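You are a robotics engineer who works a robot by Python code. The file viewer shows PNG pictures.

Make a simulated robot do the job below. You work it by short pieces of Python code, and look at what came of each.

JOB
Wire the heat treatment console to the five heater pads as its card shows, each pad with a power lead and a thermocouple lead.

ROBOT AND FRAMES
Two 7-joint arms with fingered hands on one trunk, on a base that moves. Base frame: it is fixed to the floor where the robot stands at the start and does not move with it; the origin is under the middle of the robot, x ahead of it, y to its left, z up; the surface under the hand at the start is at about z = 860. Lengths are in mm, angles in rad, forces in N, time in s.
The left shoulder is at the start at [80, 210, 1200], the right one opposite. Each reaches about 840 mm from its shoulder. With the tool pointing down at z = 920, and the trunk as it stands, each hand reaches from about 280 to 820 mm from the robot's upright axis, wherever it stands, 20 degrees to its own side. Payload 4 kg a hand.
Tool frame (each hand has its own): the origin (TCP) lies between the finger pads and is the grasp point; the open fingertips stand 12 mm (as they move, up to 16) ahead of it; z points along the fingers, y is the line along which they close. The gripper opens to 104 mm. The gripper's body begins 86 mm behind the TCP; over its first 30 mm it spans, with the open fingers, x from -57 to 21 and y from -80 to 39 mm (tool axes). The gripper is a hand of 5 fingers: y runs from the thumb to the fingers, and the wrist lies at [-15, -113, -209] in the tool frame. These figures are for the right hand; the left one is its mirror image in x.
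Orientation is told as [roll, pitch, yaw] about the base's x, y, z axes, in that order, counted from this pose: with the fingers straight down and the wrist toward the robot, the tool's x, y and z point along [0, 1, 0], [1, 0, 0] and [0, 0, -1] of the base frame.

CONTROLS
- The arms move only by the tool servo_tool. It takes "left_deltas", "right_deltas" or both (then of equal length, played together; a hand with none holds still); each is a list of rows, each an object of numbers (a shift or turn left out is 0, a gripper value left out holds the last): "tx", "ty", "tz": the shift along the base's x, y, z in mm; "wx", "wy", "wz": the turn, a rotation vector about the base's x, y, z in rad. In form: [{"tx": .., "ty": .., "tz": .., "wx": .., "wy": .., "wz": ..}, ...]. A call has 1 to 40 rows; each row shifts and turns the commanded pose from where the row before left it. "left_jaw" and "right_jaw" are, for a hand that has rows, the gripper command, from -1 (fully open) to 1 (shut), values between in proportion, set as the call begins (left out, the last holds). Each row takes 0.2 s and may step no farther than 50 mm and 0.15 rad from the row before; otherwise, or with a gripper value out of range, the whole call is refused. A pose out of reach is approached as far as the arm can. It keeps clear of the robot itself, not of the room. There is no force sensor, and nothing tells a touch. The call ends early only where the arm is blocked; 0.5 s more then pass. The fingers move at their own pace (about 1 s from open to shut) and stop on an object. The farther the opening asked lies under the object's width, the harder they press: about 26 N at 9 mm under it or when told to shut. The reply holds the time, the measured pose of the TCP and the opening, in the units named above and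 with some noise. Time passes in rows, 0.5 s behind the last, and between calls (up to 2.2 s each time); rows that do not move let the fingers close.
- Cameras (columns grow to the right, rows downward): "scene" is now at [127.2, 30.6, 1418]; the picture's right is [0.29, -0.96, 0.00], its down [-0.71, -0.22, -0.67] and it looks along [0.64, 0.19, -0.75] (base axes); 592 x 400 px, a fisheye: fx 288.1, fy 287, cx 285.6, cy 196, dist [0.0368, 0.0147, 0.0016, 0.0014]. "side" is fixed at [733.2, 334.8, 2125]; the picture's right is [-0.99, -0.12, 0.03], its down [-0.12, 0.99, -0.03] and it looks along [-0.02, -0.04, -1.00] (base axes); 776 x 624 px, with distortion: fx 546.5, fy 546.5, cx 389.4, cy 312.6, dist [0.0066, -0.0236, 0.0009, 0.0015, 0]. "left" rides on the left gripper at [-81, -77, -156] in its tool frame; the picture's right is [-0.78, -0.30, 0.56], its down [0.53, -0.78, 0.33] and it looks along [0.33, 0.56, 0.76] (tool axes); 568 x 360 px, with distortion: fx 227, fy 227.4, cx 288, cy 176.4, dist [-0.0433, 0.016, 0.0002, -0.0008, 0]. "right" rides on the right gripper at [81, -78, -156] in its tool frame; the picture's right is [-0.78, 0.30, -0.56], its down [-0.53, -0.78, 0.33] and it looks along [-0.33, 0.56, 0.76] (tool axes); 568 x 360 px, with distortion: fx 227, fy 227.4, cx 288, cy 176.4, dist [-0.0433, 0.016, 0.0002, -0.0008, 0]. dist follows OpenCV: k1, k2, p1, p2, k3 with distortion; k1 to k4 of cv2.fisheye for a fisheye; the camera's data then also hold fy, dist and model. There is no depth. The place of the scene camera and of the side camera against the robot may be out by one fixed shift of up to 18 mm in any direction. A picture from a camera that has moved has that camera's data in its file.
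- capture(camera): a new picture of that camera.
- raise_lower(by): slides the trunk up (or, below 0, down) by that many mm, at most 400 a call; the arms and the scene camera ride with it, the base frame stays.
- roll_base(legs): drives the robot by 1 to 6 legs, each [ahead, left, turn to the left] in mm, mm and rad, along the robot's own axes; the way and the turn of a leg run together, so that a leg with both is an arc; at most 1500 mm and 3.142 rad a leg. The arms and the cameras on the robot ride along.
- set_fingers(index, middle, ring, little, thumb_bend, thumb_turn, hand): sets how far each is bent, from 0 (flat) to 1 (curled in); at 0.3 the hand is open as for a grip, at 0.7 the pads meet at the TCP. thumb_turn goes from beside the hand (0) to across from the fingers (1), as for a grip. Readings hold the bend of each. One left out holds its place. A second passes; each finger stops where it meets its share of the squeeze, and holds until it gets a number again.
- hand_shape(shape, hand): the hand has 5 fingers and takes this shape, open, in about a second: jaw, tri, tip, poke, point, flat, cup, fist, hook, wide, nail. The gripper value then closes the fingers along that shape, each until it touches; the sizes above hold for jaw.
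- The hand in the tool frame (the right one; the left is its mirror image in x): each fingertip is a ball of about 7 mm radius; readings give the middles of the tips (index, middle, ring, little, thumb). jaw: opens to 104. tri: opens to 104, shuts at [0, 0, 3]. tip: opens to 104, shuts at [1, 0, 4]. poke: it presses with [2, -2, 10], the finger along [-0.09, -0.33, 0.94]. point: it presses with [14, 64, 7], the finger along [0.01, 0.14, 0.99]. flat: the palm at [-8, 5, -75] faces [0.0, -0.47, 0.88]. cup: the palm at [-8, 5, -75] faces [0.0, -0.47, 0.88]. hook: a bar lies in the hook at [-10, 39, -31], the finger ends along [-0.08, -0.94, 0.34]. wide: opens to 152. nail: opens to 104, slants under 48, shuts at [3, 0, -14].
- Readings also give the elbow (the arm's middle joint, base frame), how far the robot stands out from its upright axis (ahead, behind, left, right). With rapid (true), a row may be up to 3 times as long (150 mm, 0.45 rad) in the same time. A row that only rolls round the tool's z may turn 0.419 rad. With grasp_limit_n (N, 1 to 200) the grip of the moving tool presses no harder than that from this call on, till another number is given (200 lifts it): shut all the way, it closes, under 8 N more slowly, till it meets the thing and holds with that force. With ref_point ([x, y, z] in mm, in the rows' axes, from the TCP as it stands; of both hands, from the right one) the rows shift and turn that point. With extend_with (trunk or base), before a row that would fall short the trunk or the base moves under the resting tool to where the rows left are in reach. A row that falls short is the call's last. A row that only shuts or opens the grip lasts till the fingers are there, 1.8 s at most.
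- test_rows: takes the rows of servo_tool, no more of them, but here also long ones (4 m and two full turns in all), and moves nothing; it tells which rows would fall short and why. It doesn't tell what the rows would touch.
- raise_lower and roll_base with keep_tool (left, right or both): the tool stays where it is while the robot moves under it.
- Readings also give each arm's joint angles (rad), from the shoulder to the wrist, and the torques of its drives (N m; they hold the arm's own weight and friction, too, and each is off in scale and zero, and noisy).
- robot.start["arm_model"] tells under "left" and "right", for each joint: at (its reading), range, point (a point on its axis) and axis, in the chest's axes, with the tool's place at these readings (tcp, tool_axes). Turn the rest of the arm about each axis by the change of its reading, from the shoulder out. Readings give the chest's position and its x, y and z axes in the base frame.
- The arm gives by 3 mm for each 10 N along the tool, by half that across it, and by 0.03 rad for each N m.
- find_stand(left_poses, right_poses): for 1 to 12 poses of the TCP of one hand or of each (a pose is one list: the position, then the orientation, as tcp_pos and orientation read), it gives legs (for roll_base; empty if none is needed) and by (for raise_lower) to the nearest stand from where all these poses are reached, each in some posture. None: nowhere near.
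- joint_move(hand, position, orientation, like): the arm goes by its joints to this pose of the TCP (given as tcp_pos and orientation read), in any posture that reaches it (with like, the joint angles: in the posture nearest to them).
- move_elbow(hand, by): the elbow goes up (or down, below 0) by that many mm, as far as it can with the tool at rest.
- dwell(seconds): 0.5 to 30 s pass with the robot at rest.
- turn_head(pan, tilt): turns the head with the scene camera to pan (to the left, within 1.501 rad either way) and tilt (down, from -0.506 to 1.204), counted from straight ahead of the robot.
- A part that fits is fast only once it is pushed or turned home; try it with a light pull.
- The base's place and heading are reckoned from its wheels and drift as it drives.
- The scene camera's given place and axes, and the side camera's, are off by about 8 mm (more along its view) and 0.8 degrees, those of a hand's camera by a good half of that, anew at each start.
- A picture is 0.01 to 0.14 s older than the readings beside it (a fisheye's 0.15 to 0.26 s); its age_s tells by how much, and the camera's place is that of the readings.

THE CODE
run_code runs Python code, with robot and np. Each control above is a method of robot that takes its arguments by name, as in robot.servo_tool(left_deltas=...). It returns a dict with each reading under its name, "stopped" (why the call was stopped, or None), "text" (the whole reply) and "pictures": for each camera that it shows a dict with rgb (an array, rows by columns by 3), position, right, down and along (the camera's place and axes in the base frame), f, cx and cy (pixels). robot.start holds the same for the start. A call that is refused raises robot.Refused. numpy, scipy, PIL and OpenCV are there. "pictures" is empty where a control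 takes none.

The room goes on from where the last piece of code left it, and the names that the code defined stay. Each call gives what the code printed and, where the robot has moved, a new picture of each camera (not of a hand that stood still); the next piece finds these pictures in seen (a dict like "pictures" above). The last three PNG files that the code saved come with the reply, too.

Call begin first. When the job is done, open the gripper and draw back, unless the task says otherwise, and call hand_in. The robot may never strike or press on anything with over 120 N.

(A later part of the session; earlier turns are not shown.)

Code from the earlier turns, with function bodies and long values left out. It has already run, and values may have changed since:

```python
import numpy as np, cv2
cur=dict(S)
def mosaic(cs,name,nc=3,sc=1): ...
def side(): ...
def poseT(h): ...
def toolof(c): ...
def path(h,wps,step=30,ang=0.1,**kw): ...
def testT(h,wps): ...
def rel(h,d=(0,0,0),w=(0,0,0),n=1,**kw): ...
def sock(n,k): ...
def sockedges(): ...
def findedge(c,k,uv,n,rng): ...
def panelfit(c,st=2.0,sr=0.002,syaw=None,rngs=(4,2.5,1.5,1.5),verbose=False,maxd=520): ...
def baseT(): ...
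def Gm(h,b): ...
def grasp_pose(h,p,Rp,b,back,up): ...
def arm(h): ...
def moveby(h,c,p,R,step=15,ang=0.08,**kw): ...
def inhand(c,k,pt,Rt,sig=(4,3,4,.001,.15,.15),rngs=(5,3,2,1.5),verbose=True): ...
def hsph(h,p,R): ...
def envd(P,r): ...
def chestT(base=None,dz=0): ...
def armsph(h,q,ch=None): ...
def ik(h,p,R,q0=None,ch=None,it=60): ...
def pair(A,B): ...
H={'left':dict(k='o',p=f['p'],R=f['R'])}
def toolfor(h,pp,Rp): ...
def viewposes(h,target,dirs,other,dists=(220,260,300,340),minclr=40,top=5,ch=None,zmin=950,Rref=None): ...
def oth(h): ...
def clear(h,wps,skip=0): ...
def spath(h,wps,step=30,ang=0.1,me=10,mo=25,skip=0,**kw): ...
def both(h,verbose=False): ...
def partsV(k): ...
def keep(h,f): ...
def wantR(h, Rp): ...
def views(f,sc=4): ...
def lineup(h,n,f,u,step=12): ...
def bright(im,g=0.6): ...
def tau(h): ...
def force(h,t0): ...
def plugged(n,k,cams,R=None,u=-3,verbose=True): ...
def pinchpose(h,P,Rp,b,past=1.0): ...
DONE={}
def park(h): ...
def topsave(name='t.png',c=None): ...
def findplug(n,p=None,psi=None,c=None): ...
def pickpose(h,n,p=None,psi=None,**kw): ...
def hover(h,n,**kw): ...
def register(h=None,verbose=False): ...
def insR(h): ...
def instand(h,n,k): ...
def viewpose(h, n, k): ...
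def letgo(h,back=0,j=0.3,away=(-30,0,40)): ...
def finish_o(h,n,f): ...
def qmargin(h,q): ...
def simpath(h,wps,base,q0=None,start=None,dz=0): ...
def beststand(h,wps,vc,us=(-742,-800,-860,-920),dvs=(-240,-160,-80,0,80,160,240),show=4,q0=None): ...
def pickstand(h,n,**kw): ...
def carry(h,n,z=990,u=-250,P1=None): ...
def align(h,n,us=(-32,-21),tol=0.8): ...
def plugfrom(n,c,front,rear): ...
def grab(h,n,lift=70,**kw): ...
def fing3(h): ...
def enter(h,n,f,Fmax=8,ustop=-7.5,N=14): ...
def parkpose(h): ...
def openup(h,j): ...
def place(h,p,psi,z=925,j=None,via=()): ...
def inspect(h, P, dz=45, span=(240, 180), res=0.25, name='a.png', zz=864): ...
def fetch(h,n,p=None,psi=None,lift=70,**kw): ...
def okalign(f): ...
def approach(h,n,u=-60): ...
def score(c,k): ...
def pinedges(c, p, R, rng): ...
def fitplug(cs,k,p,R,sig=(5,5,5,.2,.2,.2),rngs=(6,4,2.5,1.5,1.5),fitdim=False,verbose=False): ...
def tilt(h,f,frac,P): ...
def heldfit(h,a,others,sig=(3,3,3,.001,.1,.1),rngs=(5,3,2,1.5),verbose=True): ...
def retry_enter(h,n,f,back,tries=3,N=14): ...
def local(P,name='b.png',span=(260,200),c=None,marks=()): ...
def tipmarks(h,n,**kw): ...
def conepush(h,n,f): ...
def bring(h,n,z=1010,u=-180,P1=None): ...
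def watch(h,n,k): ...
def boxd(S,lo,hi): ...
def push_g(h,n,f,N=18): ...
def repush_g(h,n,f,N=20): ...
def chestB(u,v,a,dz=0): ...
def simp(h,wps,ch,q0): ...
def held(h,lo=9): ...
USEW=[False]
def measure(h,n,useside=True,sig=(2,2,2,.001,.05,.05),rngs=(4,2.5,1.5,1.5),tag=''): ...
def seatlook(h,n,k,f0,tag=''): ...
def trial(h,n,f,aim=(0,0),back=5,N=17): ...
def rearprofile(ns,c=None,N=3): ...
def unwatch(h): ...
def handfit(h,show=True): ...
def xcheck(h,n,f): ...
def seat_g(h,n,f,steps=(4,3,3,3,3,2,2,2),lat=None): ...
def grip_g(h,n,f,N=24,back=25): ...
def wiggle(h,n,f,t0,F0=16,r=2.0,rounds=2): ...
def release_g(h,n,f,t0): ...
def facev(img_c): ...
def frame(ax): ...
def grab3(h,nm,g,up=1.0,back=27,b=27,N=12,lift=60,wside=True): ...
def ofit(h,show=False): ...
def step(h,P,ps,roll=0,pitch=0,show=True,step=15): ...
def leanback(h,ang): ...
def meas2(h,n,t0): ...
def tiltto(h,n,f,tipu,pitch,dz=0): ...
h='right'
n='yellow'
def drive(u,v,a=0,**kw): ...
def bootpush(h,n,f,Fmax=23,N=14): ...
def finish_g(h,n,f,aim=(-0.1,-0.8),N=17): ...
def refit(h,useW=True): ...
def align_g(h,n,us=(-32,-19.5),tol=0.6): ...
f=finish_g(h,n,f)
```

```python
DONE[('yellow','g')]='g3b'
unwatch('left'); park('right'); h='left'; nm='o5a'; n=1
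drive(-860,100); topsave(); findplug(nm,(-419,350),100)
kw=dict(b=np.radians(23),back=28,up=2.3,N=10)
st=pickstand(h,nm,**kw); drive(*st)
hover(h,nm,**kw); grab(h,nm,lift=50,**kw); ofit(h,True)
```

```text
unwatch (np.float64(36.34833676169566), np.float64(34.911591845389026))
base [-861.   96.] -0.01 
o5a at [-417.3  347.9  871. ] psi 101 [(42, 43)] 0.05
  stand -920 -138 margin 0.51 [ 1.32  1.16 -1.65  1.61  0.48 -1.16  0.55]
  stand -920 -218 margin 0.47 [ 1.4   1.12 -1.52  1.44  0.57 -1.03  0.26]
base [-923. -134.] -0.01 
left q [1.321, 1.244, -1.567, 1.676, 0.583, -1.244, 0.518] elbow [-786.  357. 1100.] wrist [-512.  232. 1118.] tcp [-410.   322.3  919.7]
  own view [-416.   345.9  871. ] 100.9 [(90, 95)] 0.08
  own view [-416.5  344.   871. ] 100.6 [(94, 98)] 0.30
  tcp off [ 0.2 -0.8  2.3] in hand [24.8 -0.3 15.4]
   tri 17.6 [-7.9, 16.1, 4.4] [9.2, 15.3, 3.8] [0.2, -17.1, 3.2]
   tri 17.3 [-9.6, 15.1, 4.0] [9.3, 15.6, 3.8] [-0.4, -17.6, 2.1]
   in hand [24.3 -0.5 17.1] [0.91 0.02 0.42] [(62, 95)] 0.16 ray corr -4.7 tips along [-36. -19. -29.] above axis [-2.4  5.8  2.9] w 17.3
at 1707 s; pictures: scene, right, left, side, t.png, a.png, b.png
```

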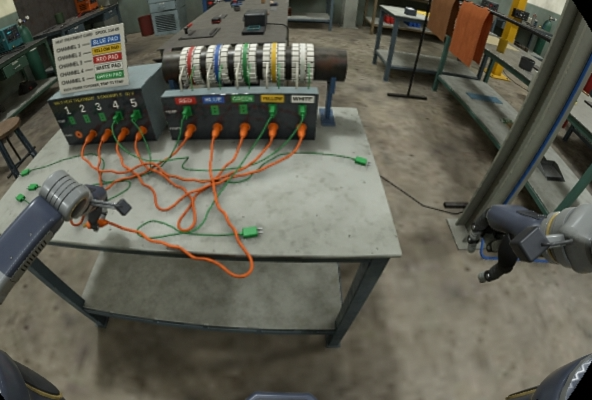

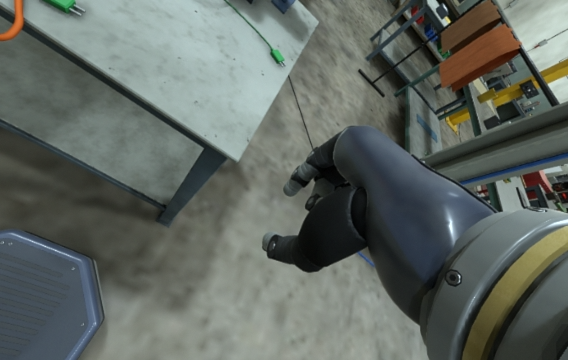

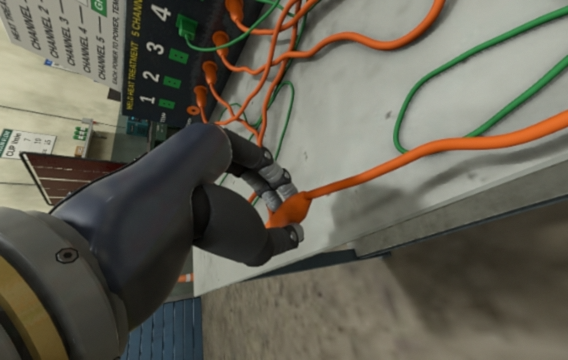

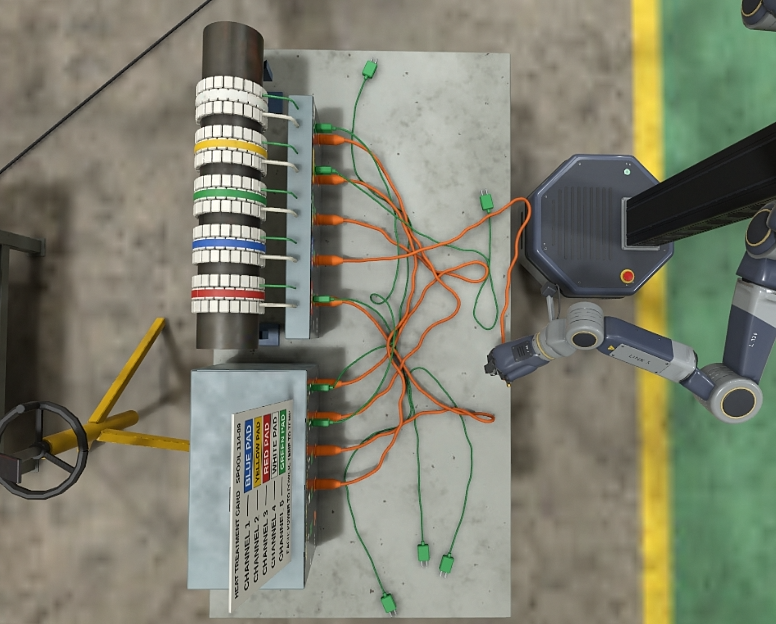

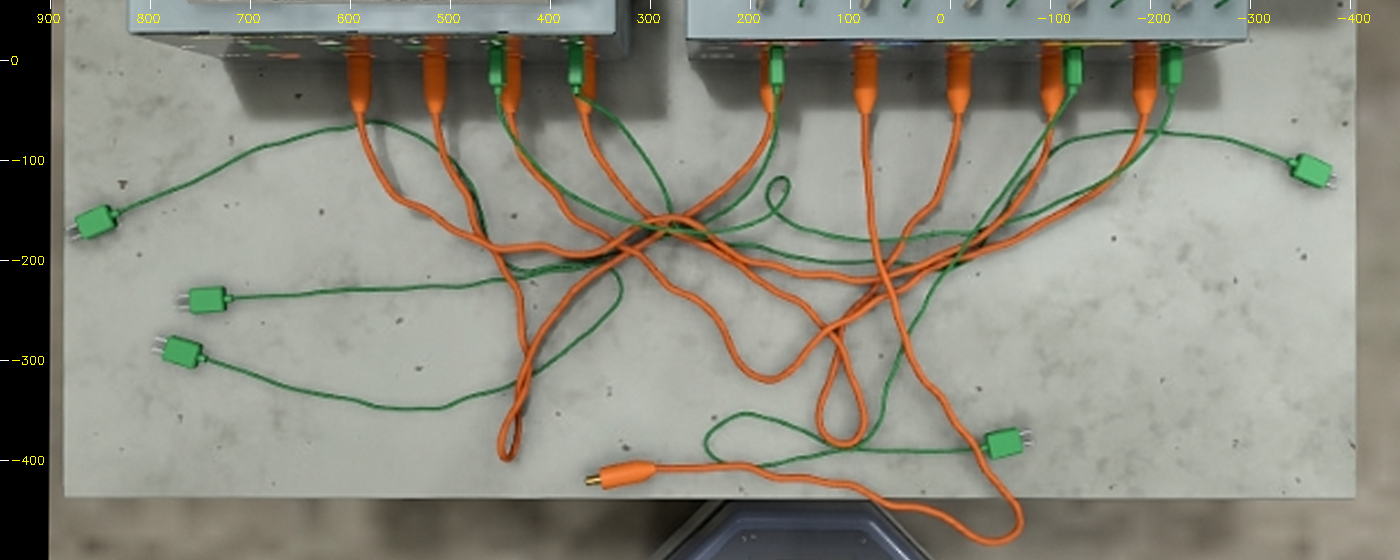

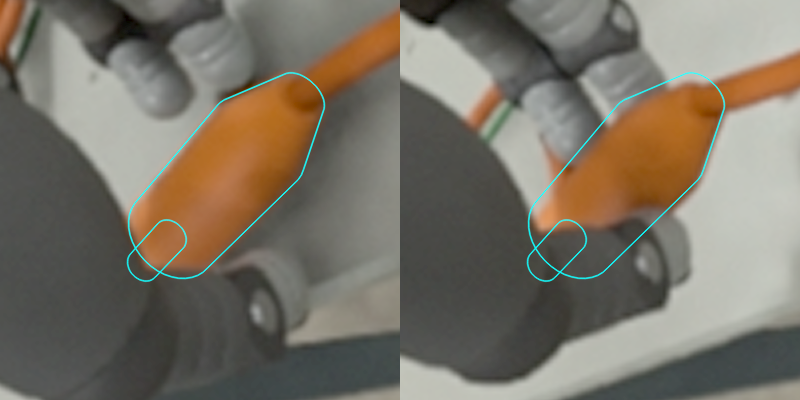

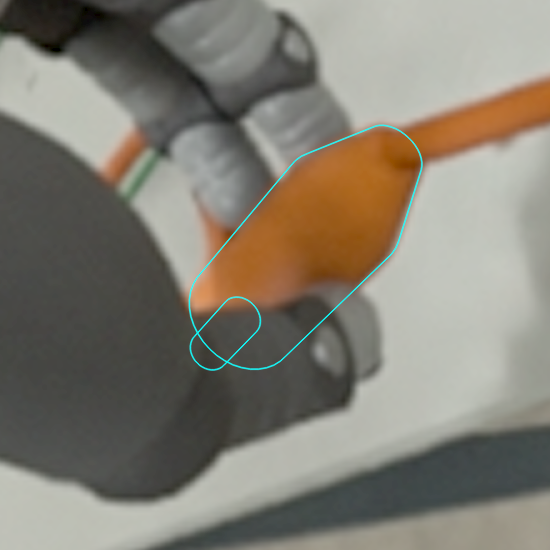

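```python
step(h,(-400,350,960),92)
drive(-860,-20); held(h); ofit(h)
p=poseT(h)[0]; drive(-820,120,keep_tool=h); register('right'); held(h)
step(h,(-290,520,965),72)
drive(-770,250); held(h); ofit(h); register('right')
step(h,(-185,690,965),55)
drive(-745,470,keep_tool=h); register('right'); held(h)
step(h,(-140,675,965),25); step(h,(-115,652,955),0); topsave(); arm(h)
```

```text
in hand [24.9 -1.4 16.8] [ 0.91 -0.01  0.4 ] [(61, 97)] 0.11 ray corr -4.6 tips along [-37. -20. -29.] above axis [-2.3  5.5  3.3] w 17.3
base [-858.  -22.] -0.01 
   in hand [25.  -1.4 16.7] [ 0.92 -0.01  0.4 ] [(64, 96)] 0.12 ray corr -4.9 tips along [-37. -20. -29.] above axis [-2.3  5.5  3.3] w 17.3
base [-819.  120.] -0.01 
registered right [2.6 3.5] 5.4 116
   in hand [24.4 -1.3 16.6] [ 0.91 -0.01  0.41] [(64, 97)] 0.10 ray corr -5.1 tips along [-36. -19. -28.] above axis [-2.3  5.6  3.3] w 17.4
base [-772.  251.] -0.00 
   in hand [24.7 -1.7 16.3] [ 0.92 -0.02  0.4 ] [(63, 97)] 0.11 ray corr -6.2 tips along [-37. -19. -28.] above axis [-2.5  5.2  3.1] w 17.4
registered right [ 0.  -3.7] 3.5 207
   in hand [25.3 -2.1 16.7] [ 0.92 -0.04  0.38] [(63, 98)] 0.08 ray corr -4.7 tips along [-38. -20. -28.] above axis [-2.   5.5  2.4] w 17.4
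base [-746.  471.] -0.01 
registered right [-1.6 -0.1] 1.3 255
   in hand [25.4 -2.9 15.5] [ 0.93 -0.07  0.36] [(61, 101)] 0.10 ray corr -3.9 tips along [-38. -20. -27.] above axis [-2.2  4.7  2.2] w 16.6
   in hand [25.2 -2.7 15.7] [ 0.93 -0.07  0.37] [(59, 99)] 0.09 ray corr -6.0 tips along [-38. -20. -27.] above axis [-2.3  4.8  2.2] w 16.6
left q [0.775, 1.314, -1.321, 1.204, 1.796, -1.203, -1.452] elbow [-475.  893. 1117.] wrist [-204.  769. 1162.] tcp [-148.6  652.   960.7]
at 1729 s; pictures: scene, right, left, side, b.png, t.png
```

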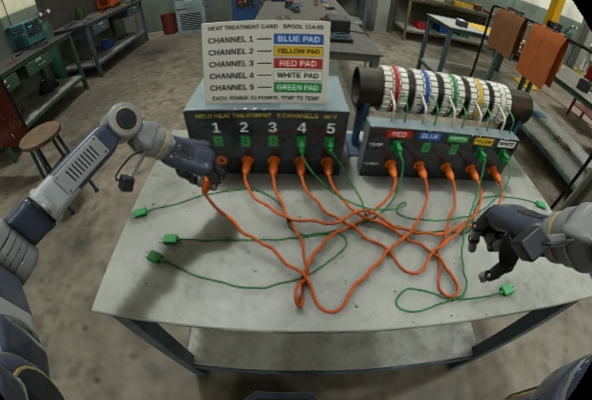

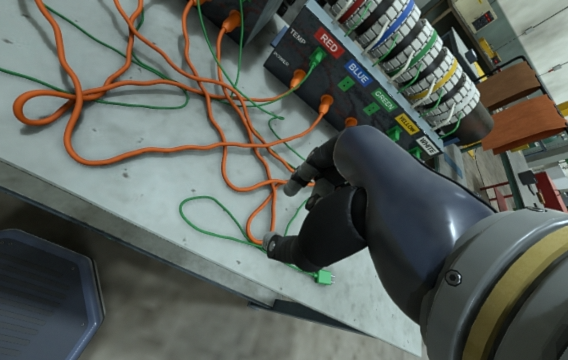

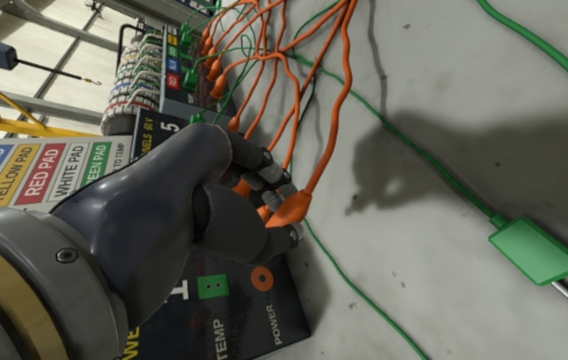

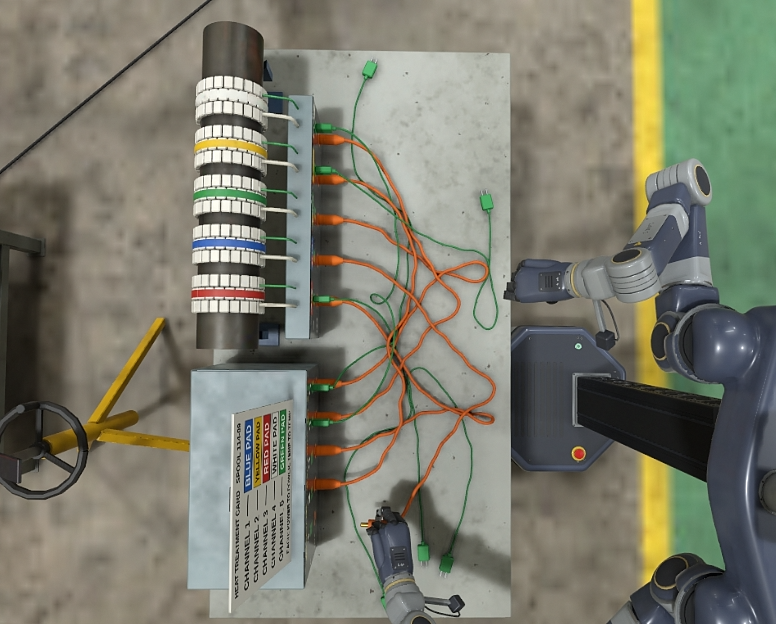

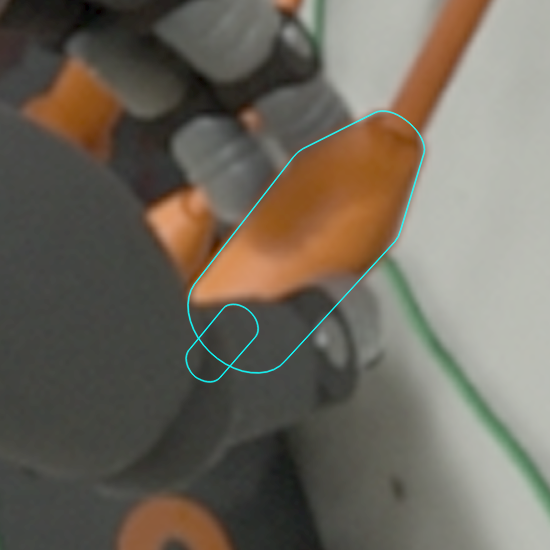

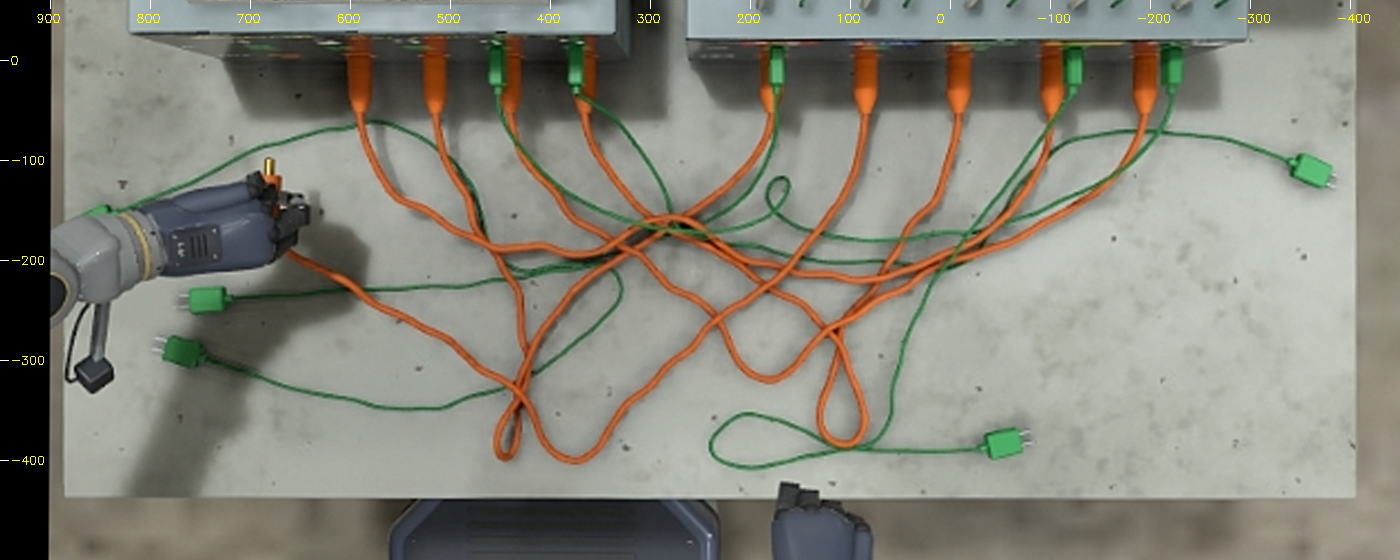

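```python
drive(-724,475,keep_tool=h); register('right')
watch('right',n,'o'); register('right')
spath(h,[toolfor(h,sock(n,'o')+[-60,0,0],np.eye(3))],15,0.06)
f=align(h,n,us=(-32,-21),tol=0.8); fing3(h); arm(h)
S=hsph(h,*toolof(f['cams'][0])); print('hand to panel',(-S[0][:,0]-S[1]).min().round())
```

```text
base [-725.  478.] -0.01 
registered right [ 0.4 -1. ] -0.9 209
registered left [1.7 0.6] -0.9 152
 face [-63.1   0.2   0.3] tip [-48.2  -0.4  -0.8] ang [ 0.   4.  -2.2] in hand [24.5 -2.1 17.1] [ 0.903 -0.032  0.429] tcp [-92.2 650.8 917. ] [(63, 99), (37, 87), (10, 45)] 0.17 w 17.6
 face [-31.8  -0.8  -0.5] tip [-16.8  -1.   -0.5] ang [ 0.   0.  -0.6] in hand [24.5 -1.7 17.6] [ 0.901 -0.027  0.433] tcp [-61.5 649.1 914.5] [(63, 99), (35, 94), (8, 45)] 0.13 w 17.6
 face [-21.6  -0.2   0.7] tip [-6.6 -0.1  0.6] ang [-0.   0.1  0.4] in hand [24.4 -2.4 17.1] [ 0.901 -0.035  0.432] tcp [-51.1 648.7 915.3] [(61, 99), (33, 97), (8, 46)] 0.14 w 17.6
   tri 17.6 [-7.4, 15.3, 4.3] [9.3, 15.6, 3.8] [-0.1, -16.7, 2.7]
left q [0.588, 1.265, -1.292, 0.885, 1.782, -1.084, -1.646] elbow [-414.  861. 1100.] wrist [-127.  764. 1111.] tcp [-51.5 649.3 915.7]
hand to panel 23.0
at 1741 s; pictures: scene, right, left, side, a.png
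```

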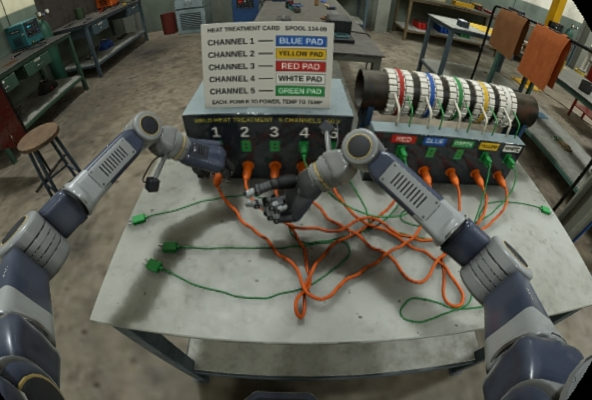

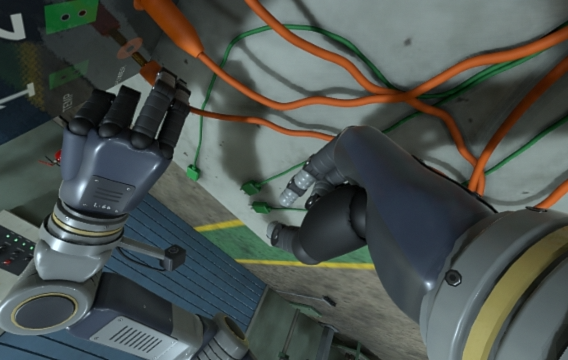

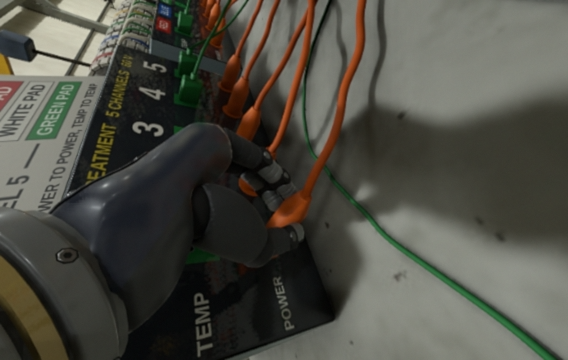

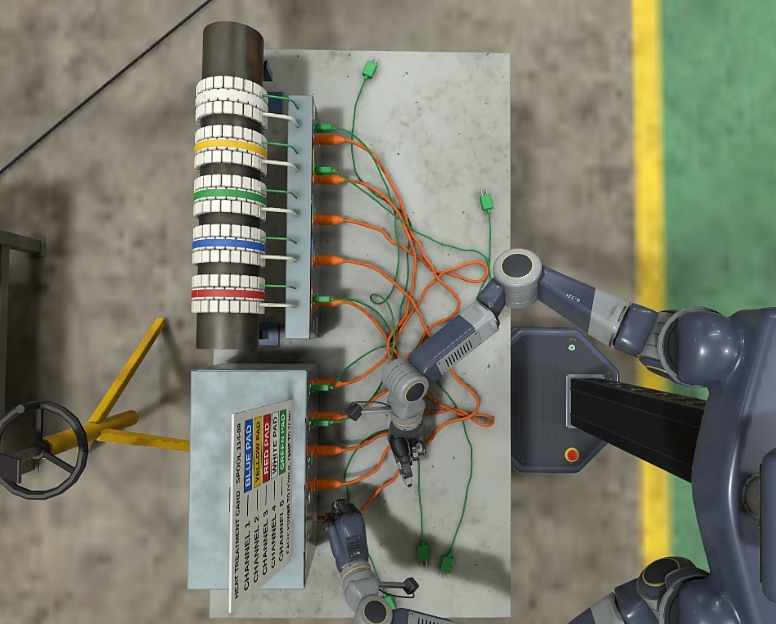

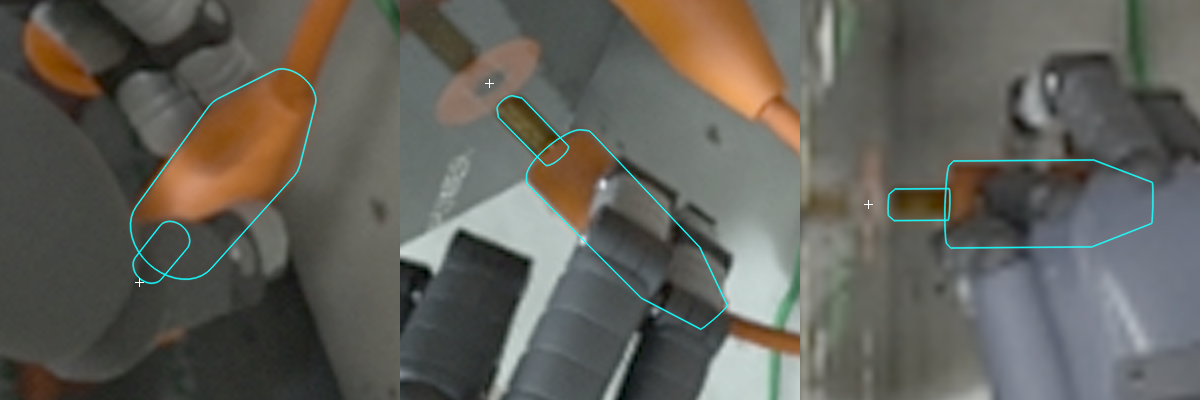

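```python
okalign(f); f=finish_o(h,n,f)
```

```text
face [-13.5  -1.3   0.6] tip [ 1.4 -1.4  0.3] ang [ 0.   1.2 -0.3] in hand [23.4 -2.4 16.8] [ 0.893 -0.024  0.449] tcp [-42.  647.7 915.4] [(61, 99), (31, 100), (6, 46)] 0.13 w 17.6
  F [ 0.2 -0.2  0.4]
 face [-11.5  -1.    0.6] tip [ 3.5 -0.9  0. ] ang [0.  2.3 0.2] in hand [22.9 -1.4 17.8] [ 0.885 -0.033  0.464] tcp [-39.8 649.  916.6] [(61, 98), (29, 100), (6, 46)] 0.12 w 17.7
  F [3.5 0.6 1. ]
 face [-6.8 -1.1  0.7] tip [ 8.2 -0.9  0.3] ang [0.  1.4 0.8] in hand [22.5 -2.  17.4] [ 0.892 -0.044  0.45 ] tcp [-34.6 648.2 916.5] [(62, 100), (32, 102), (7, 46)] 0.16 w 16.8
  F [4.4 0.8 0.3]
let go face [-7.2 -0.8 -0.1] axis [2.  0.4] tcp [-74.7 648.5 955.5] [(43, 80), (98, 102), (45, 46)] 0.12 w 36.7
 face [-6.1 -0.9 -0.3] axis [2.5 1.4] tcp [-55.3 648.6 911.1] [(24, 80), (84, 102), (35, 46)] 0.13 w 10.8
  F [13.  -0.4 -1.4]
 face [-4.5 -0.7 -0.2] axis [1.8 1.1] tcp [-53.5 649.4 911.8] [(24, 80), (79, 102), (33, 46)] 0.12 w 10.8
  F [17.8  1.  -1.5]
 face [-0.2 -0.4  0.2] axis [0.3 1.1] tcp [-49.8 650.9 912.1] [(22, 79), (74, 104), (30, 46)] 0.12 w 10.7
  F [17.5  1.5 -1.6]
 face [ 0.5 -0.7  0.1] axis [-0.4  0.6] tcp [-48.7 651.1 912.7] [(21, 78), (77, 104), (29, 46)] 0.13 w 10.9
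  F [23.9  1.8 -1.8]
  pull -6.1 N
free face [ 0.2 -0.1 -0.3] axis [-0.1  0.1] tcp [-82.7 653.1 951.6] [(41, 66), (88, 104), (38, 46)] 0.14 w 37.7
{(3, 'o'): 'o4', ('red', 'o'): 'o4b', (4, 'o'): 'o2b', ('white', 'o'): 'o2a', (5, 'o'): 'o3a', ('green', 'o'): 'o3b', (5, 'g'): 'g1a', ('red', 'g'): 'g4a', (4, 'g'): 'g2a', ('white', 'g'): 'g2b', ('yellow', 'o'): 'o1a', (2, 'o'): 'o1b', ('blue', 'o'): 'o5b', ('yellow', 'g'): 'g3b', (1, 'o'): 'o5a'}
at 1764 s; pictures: scene, left, side, a.png
```

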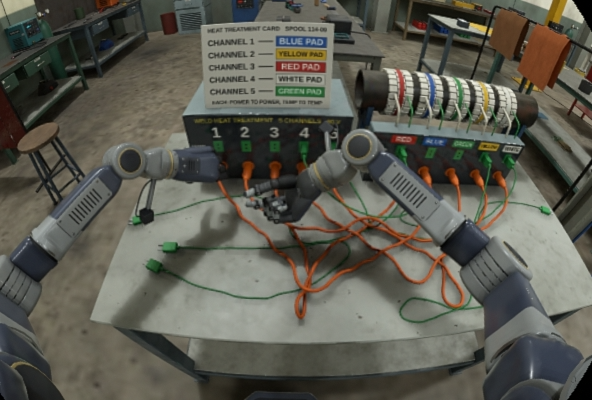

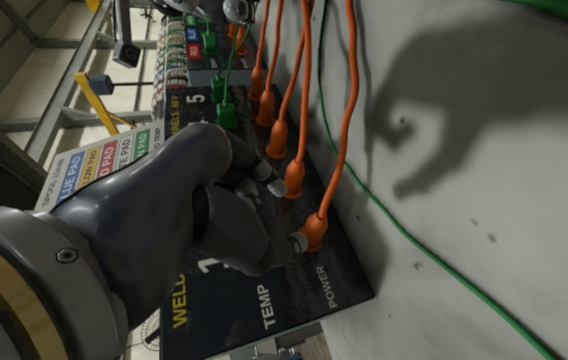

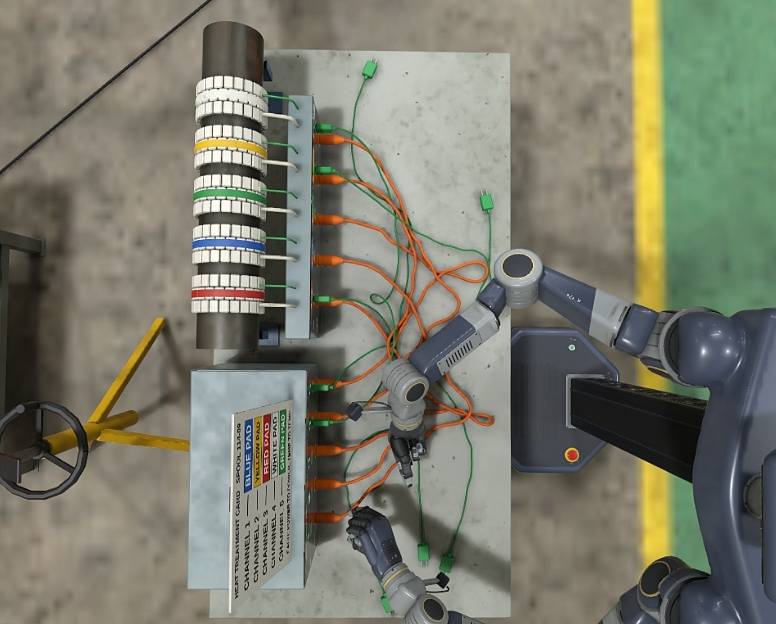

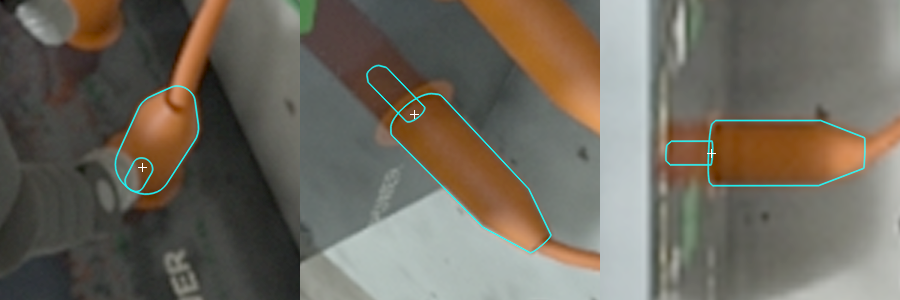

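```python
park('right'); park('left'); drive(-800,600); register('right'); topsave(); local((-220,620),span=(560,400))
```

```text
base [-799.  598.] 0.00 
registered right [-1.2 -1. ] 1.5 199
at 1774 s; pictures: scene, right, left, side, t.png, b.png
```

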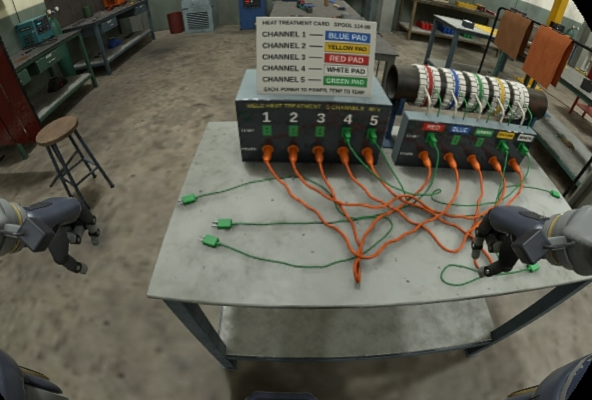

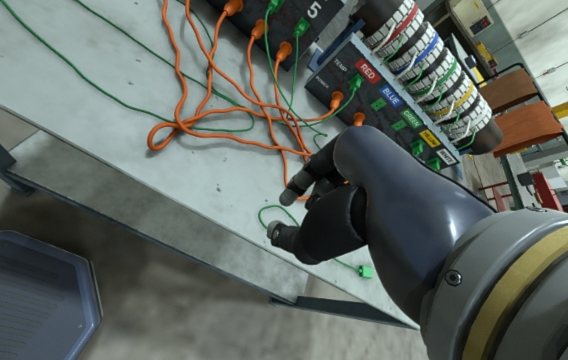

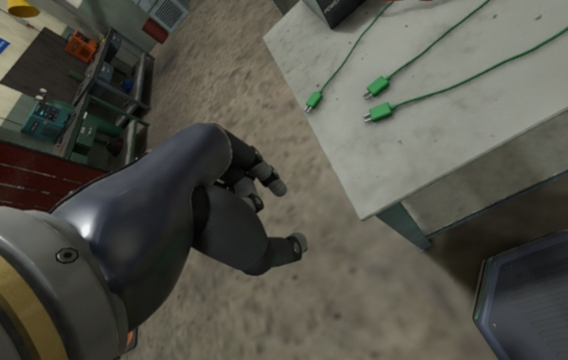

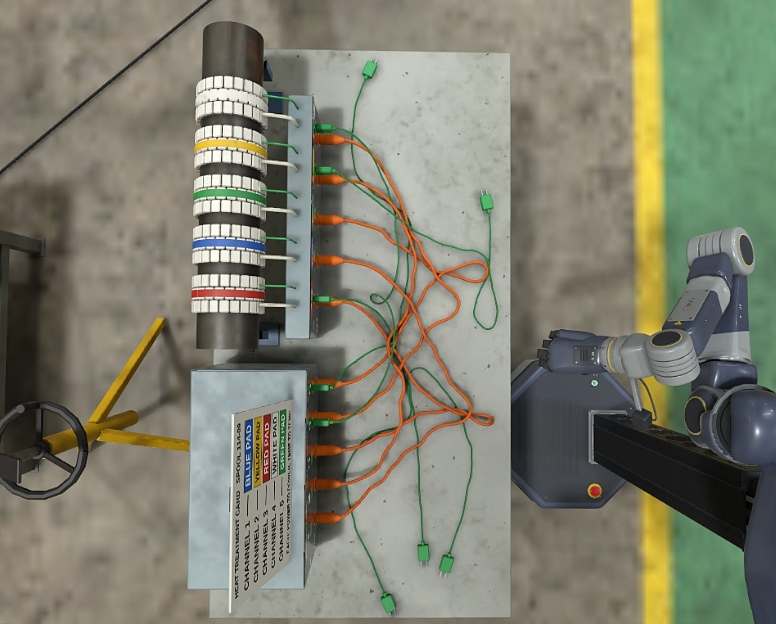

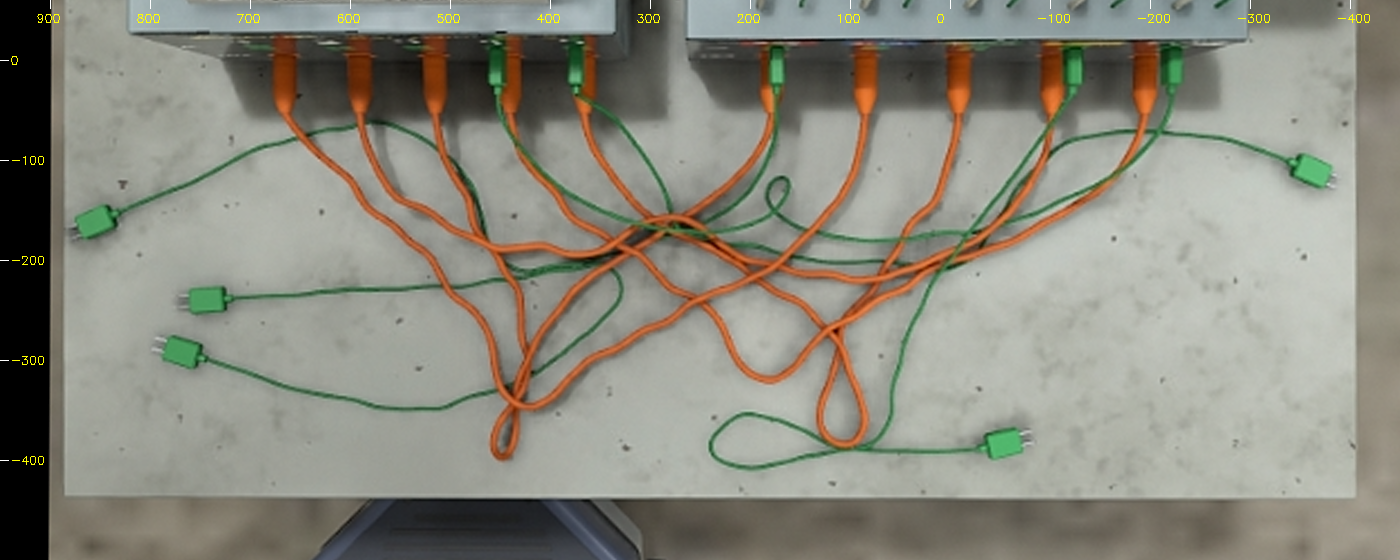

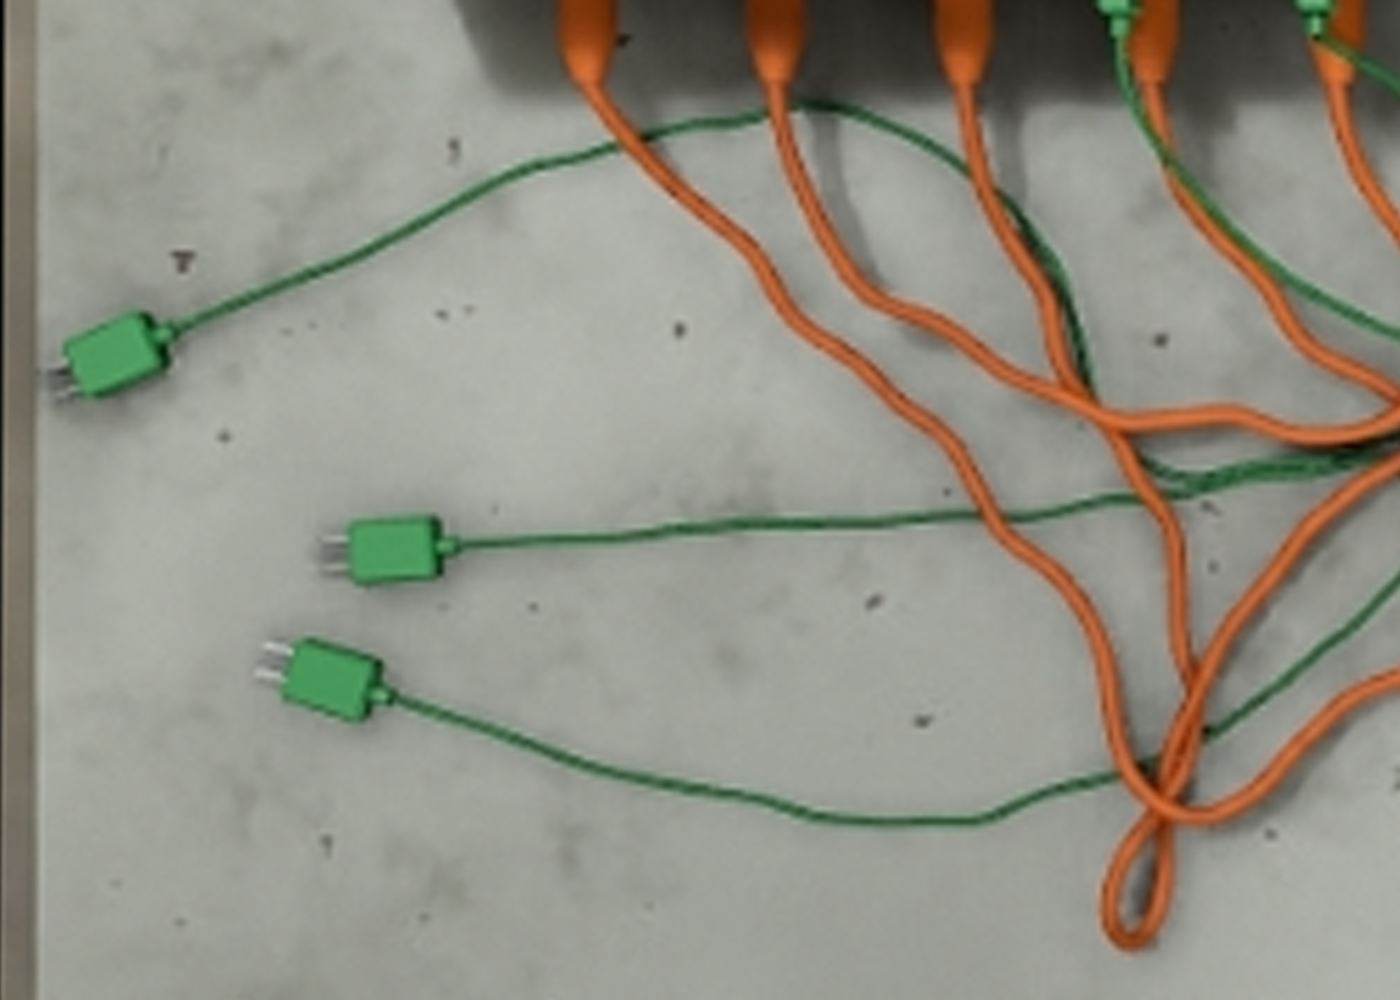

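```python
h='left'; nm='g4b'; findplug(nm,(-170,870),112)
st=pickstand(h,nm); drive(*st); register('right')
hover(h,nm); grab(h,nm,lift=60,N=15); handfit(h)
```

```text
g4b at [-168.6  868.5  866.7] psi 114 [(33, 36)] 0.08
  stand -742 387 margin 0.49 [ 0.73  1.33 -1.87  1.09  0.49 -1.38  0.86]
  stand -742 307 margin 0.59 [ 0.85  1.3  -1.79  0.97  0.42 -1.22  0.7 ]
base [-740.  382.] -0.01 
registered right [1.7 1.9] 3.5 246
left q [0.777, 1.401, -1.784, 1.168, 0.513, -1.443, 0.777] elbow [-463.  816. 1153.] wrist [-208.  676. 1076.] tcp [-156.9  848.   915.4]
  own view [-168.4  868.   866.7] 112.1 [(70, 75)] 0.10
  own view [-168.7  865.8  866.7] 111.5 [(73, 76)] 0.18
  tcp off [ 0.1 -0.5  0.4] in hand [13.2 -0.7 17.9]
   tip 17.2 [0.1, 19.6, 5.0]  [0.8, -19.2, 3.2]
   tip 16.6 [0.3, 17.1, 4.9]  [0.6, -18.0, 2.3]
fit [(54, 75)] med 0.09 sd [1.478 0.916 0.501 0.018 0.011 0.028] shift [-0.278 -0.512 -1.501  0.022  0.004 -0.05 ]
[11.9  0.2 18.8] [0.7  0.01 0.71] tips in plug [array([-17.8, -17.1,   1.9]), array([-20.,  18.,   3.])]
at 1786 s; pictures: scene, right, left, side, a.png, b.png
```

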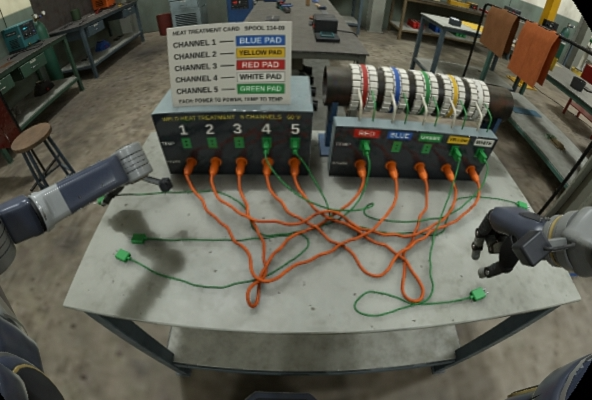

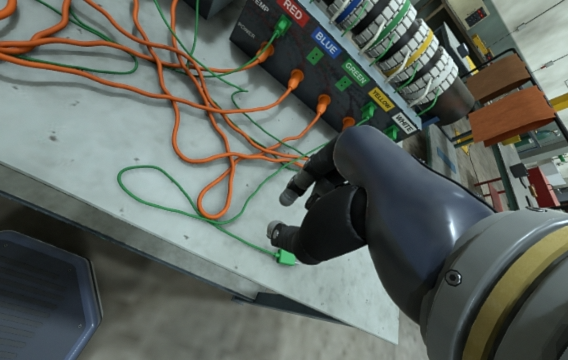

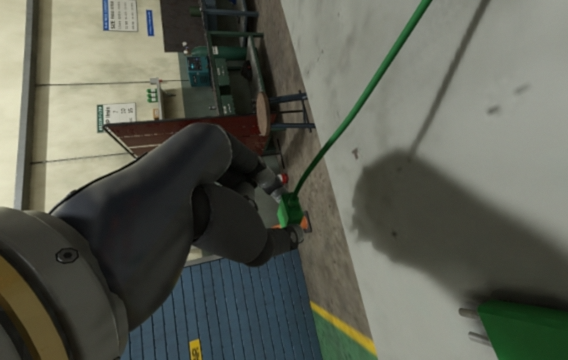

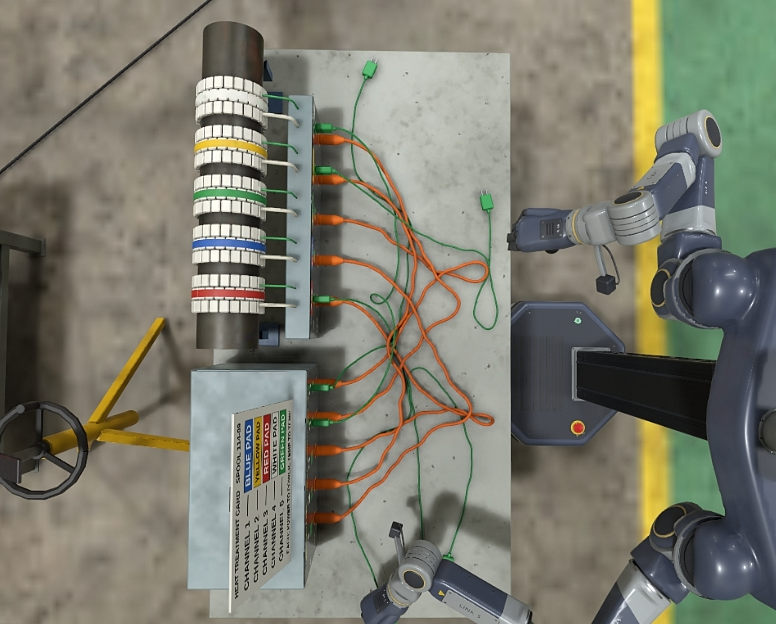

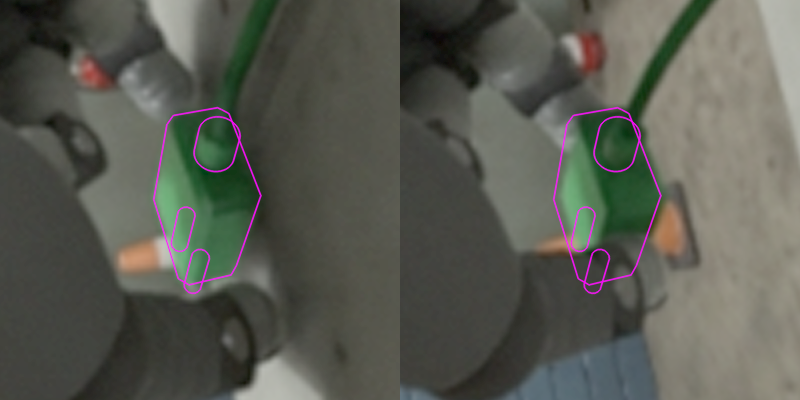

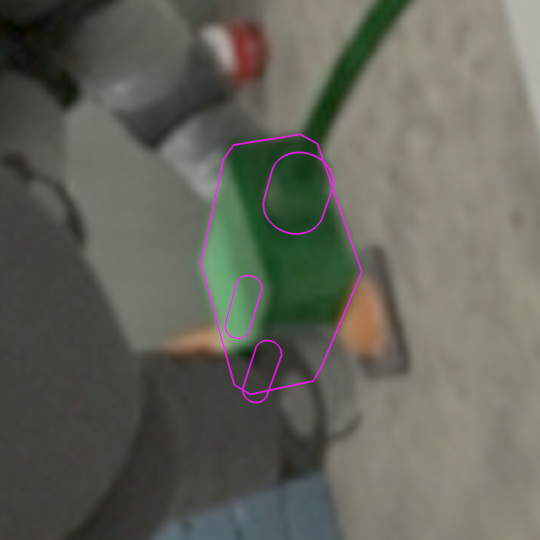

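```python
drive(-760,520,keep_tool=h); register('right')
step(h,(-225,905,930),100); step(h,(-250,935,930),98); topsave(); arm(h)
```

```text
base [-761.  524.] -0.01 
registered right [-2.9 -2.8] 4.0 223
fit [(55, 76)] med 0.11 sd [1.556 0.884 0.484 0.017 0.011 0.029] shift [-1.744  0.107  0.486  0.021 -0.006  0.01 ]
[11.1 -0.4 17.2] [0.7  0.01 0.71] tips in plug [array([-16.2, -17.6,   1.8]), array([-18.1,  17.6,   2.1])]
fit [(55, 76)] med 0.11 sd [1.583 0.929 0.485 0.018 0.011 0.029] shift [-0.584  0.184  0.099  0.013  0.003 -0.018]
[10.7 -0.2 16.7] [0.7  0.02 0.71] tips in plug [array([-15.3, -17.6,   2. ]), array([-17.8,  17.5,   1.8])]
left q [0.96, 1.447, -1.885, 1.73, 0.387, -1.52, 0.885] elbow [-535.  987. 1170.] wrist [-349.  761. 1089.] tcp [-244.7  916.2  935.7]
at 1793 s; pictures: scene, right, left, side, b.png, t.png
```

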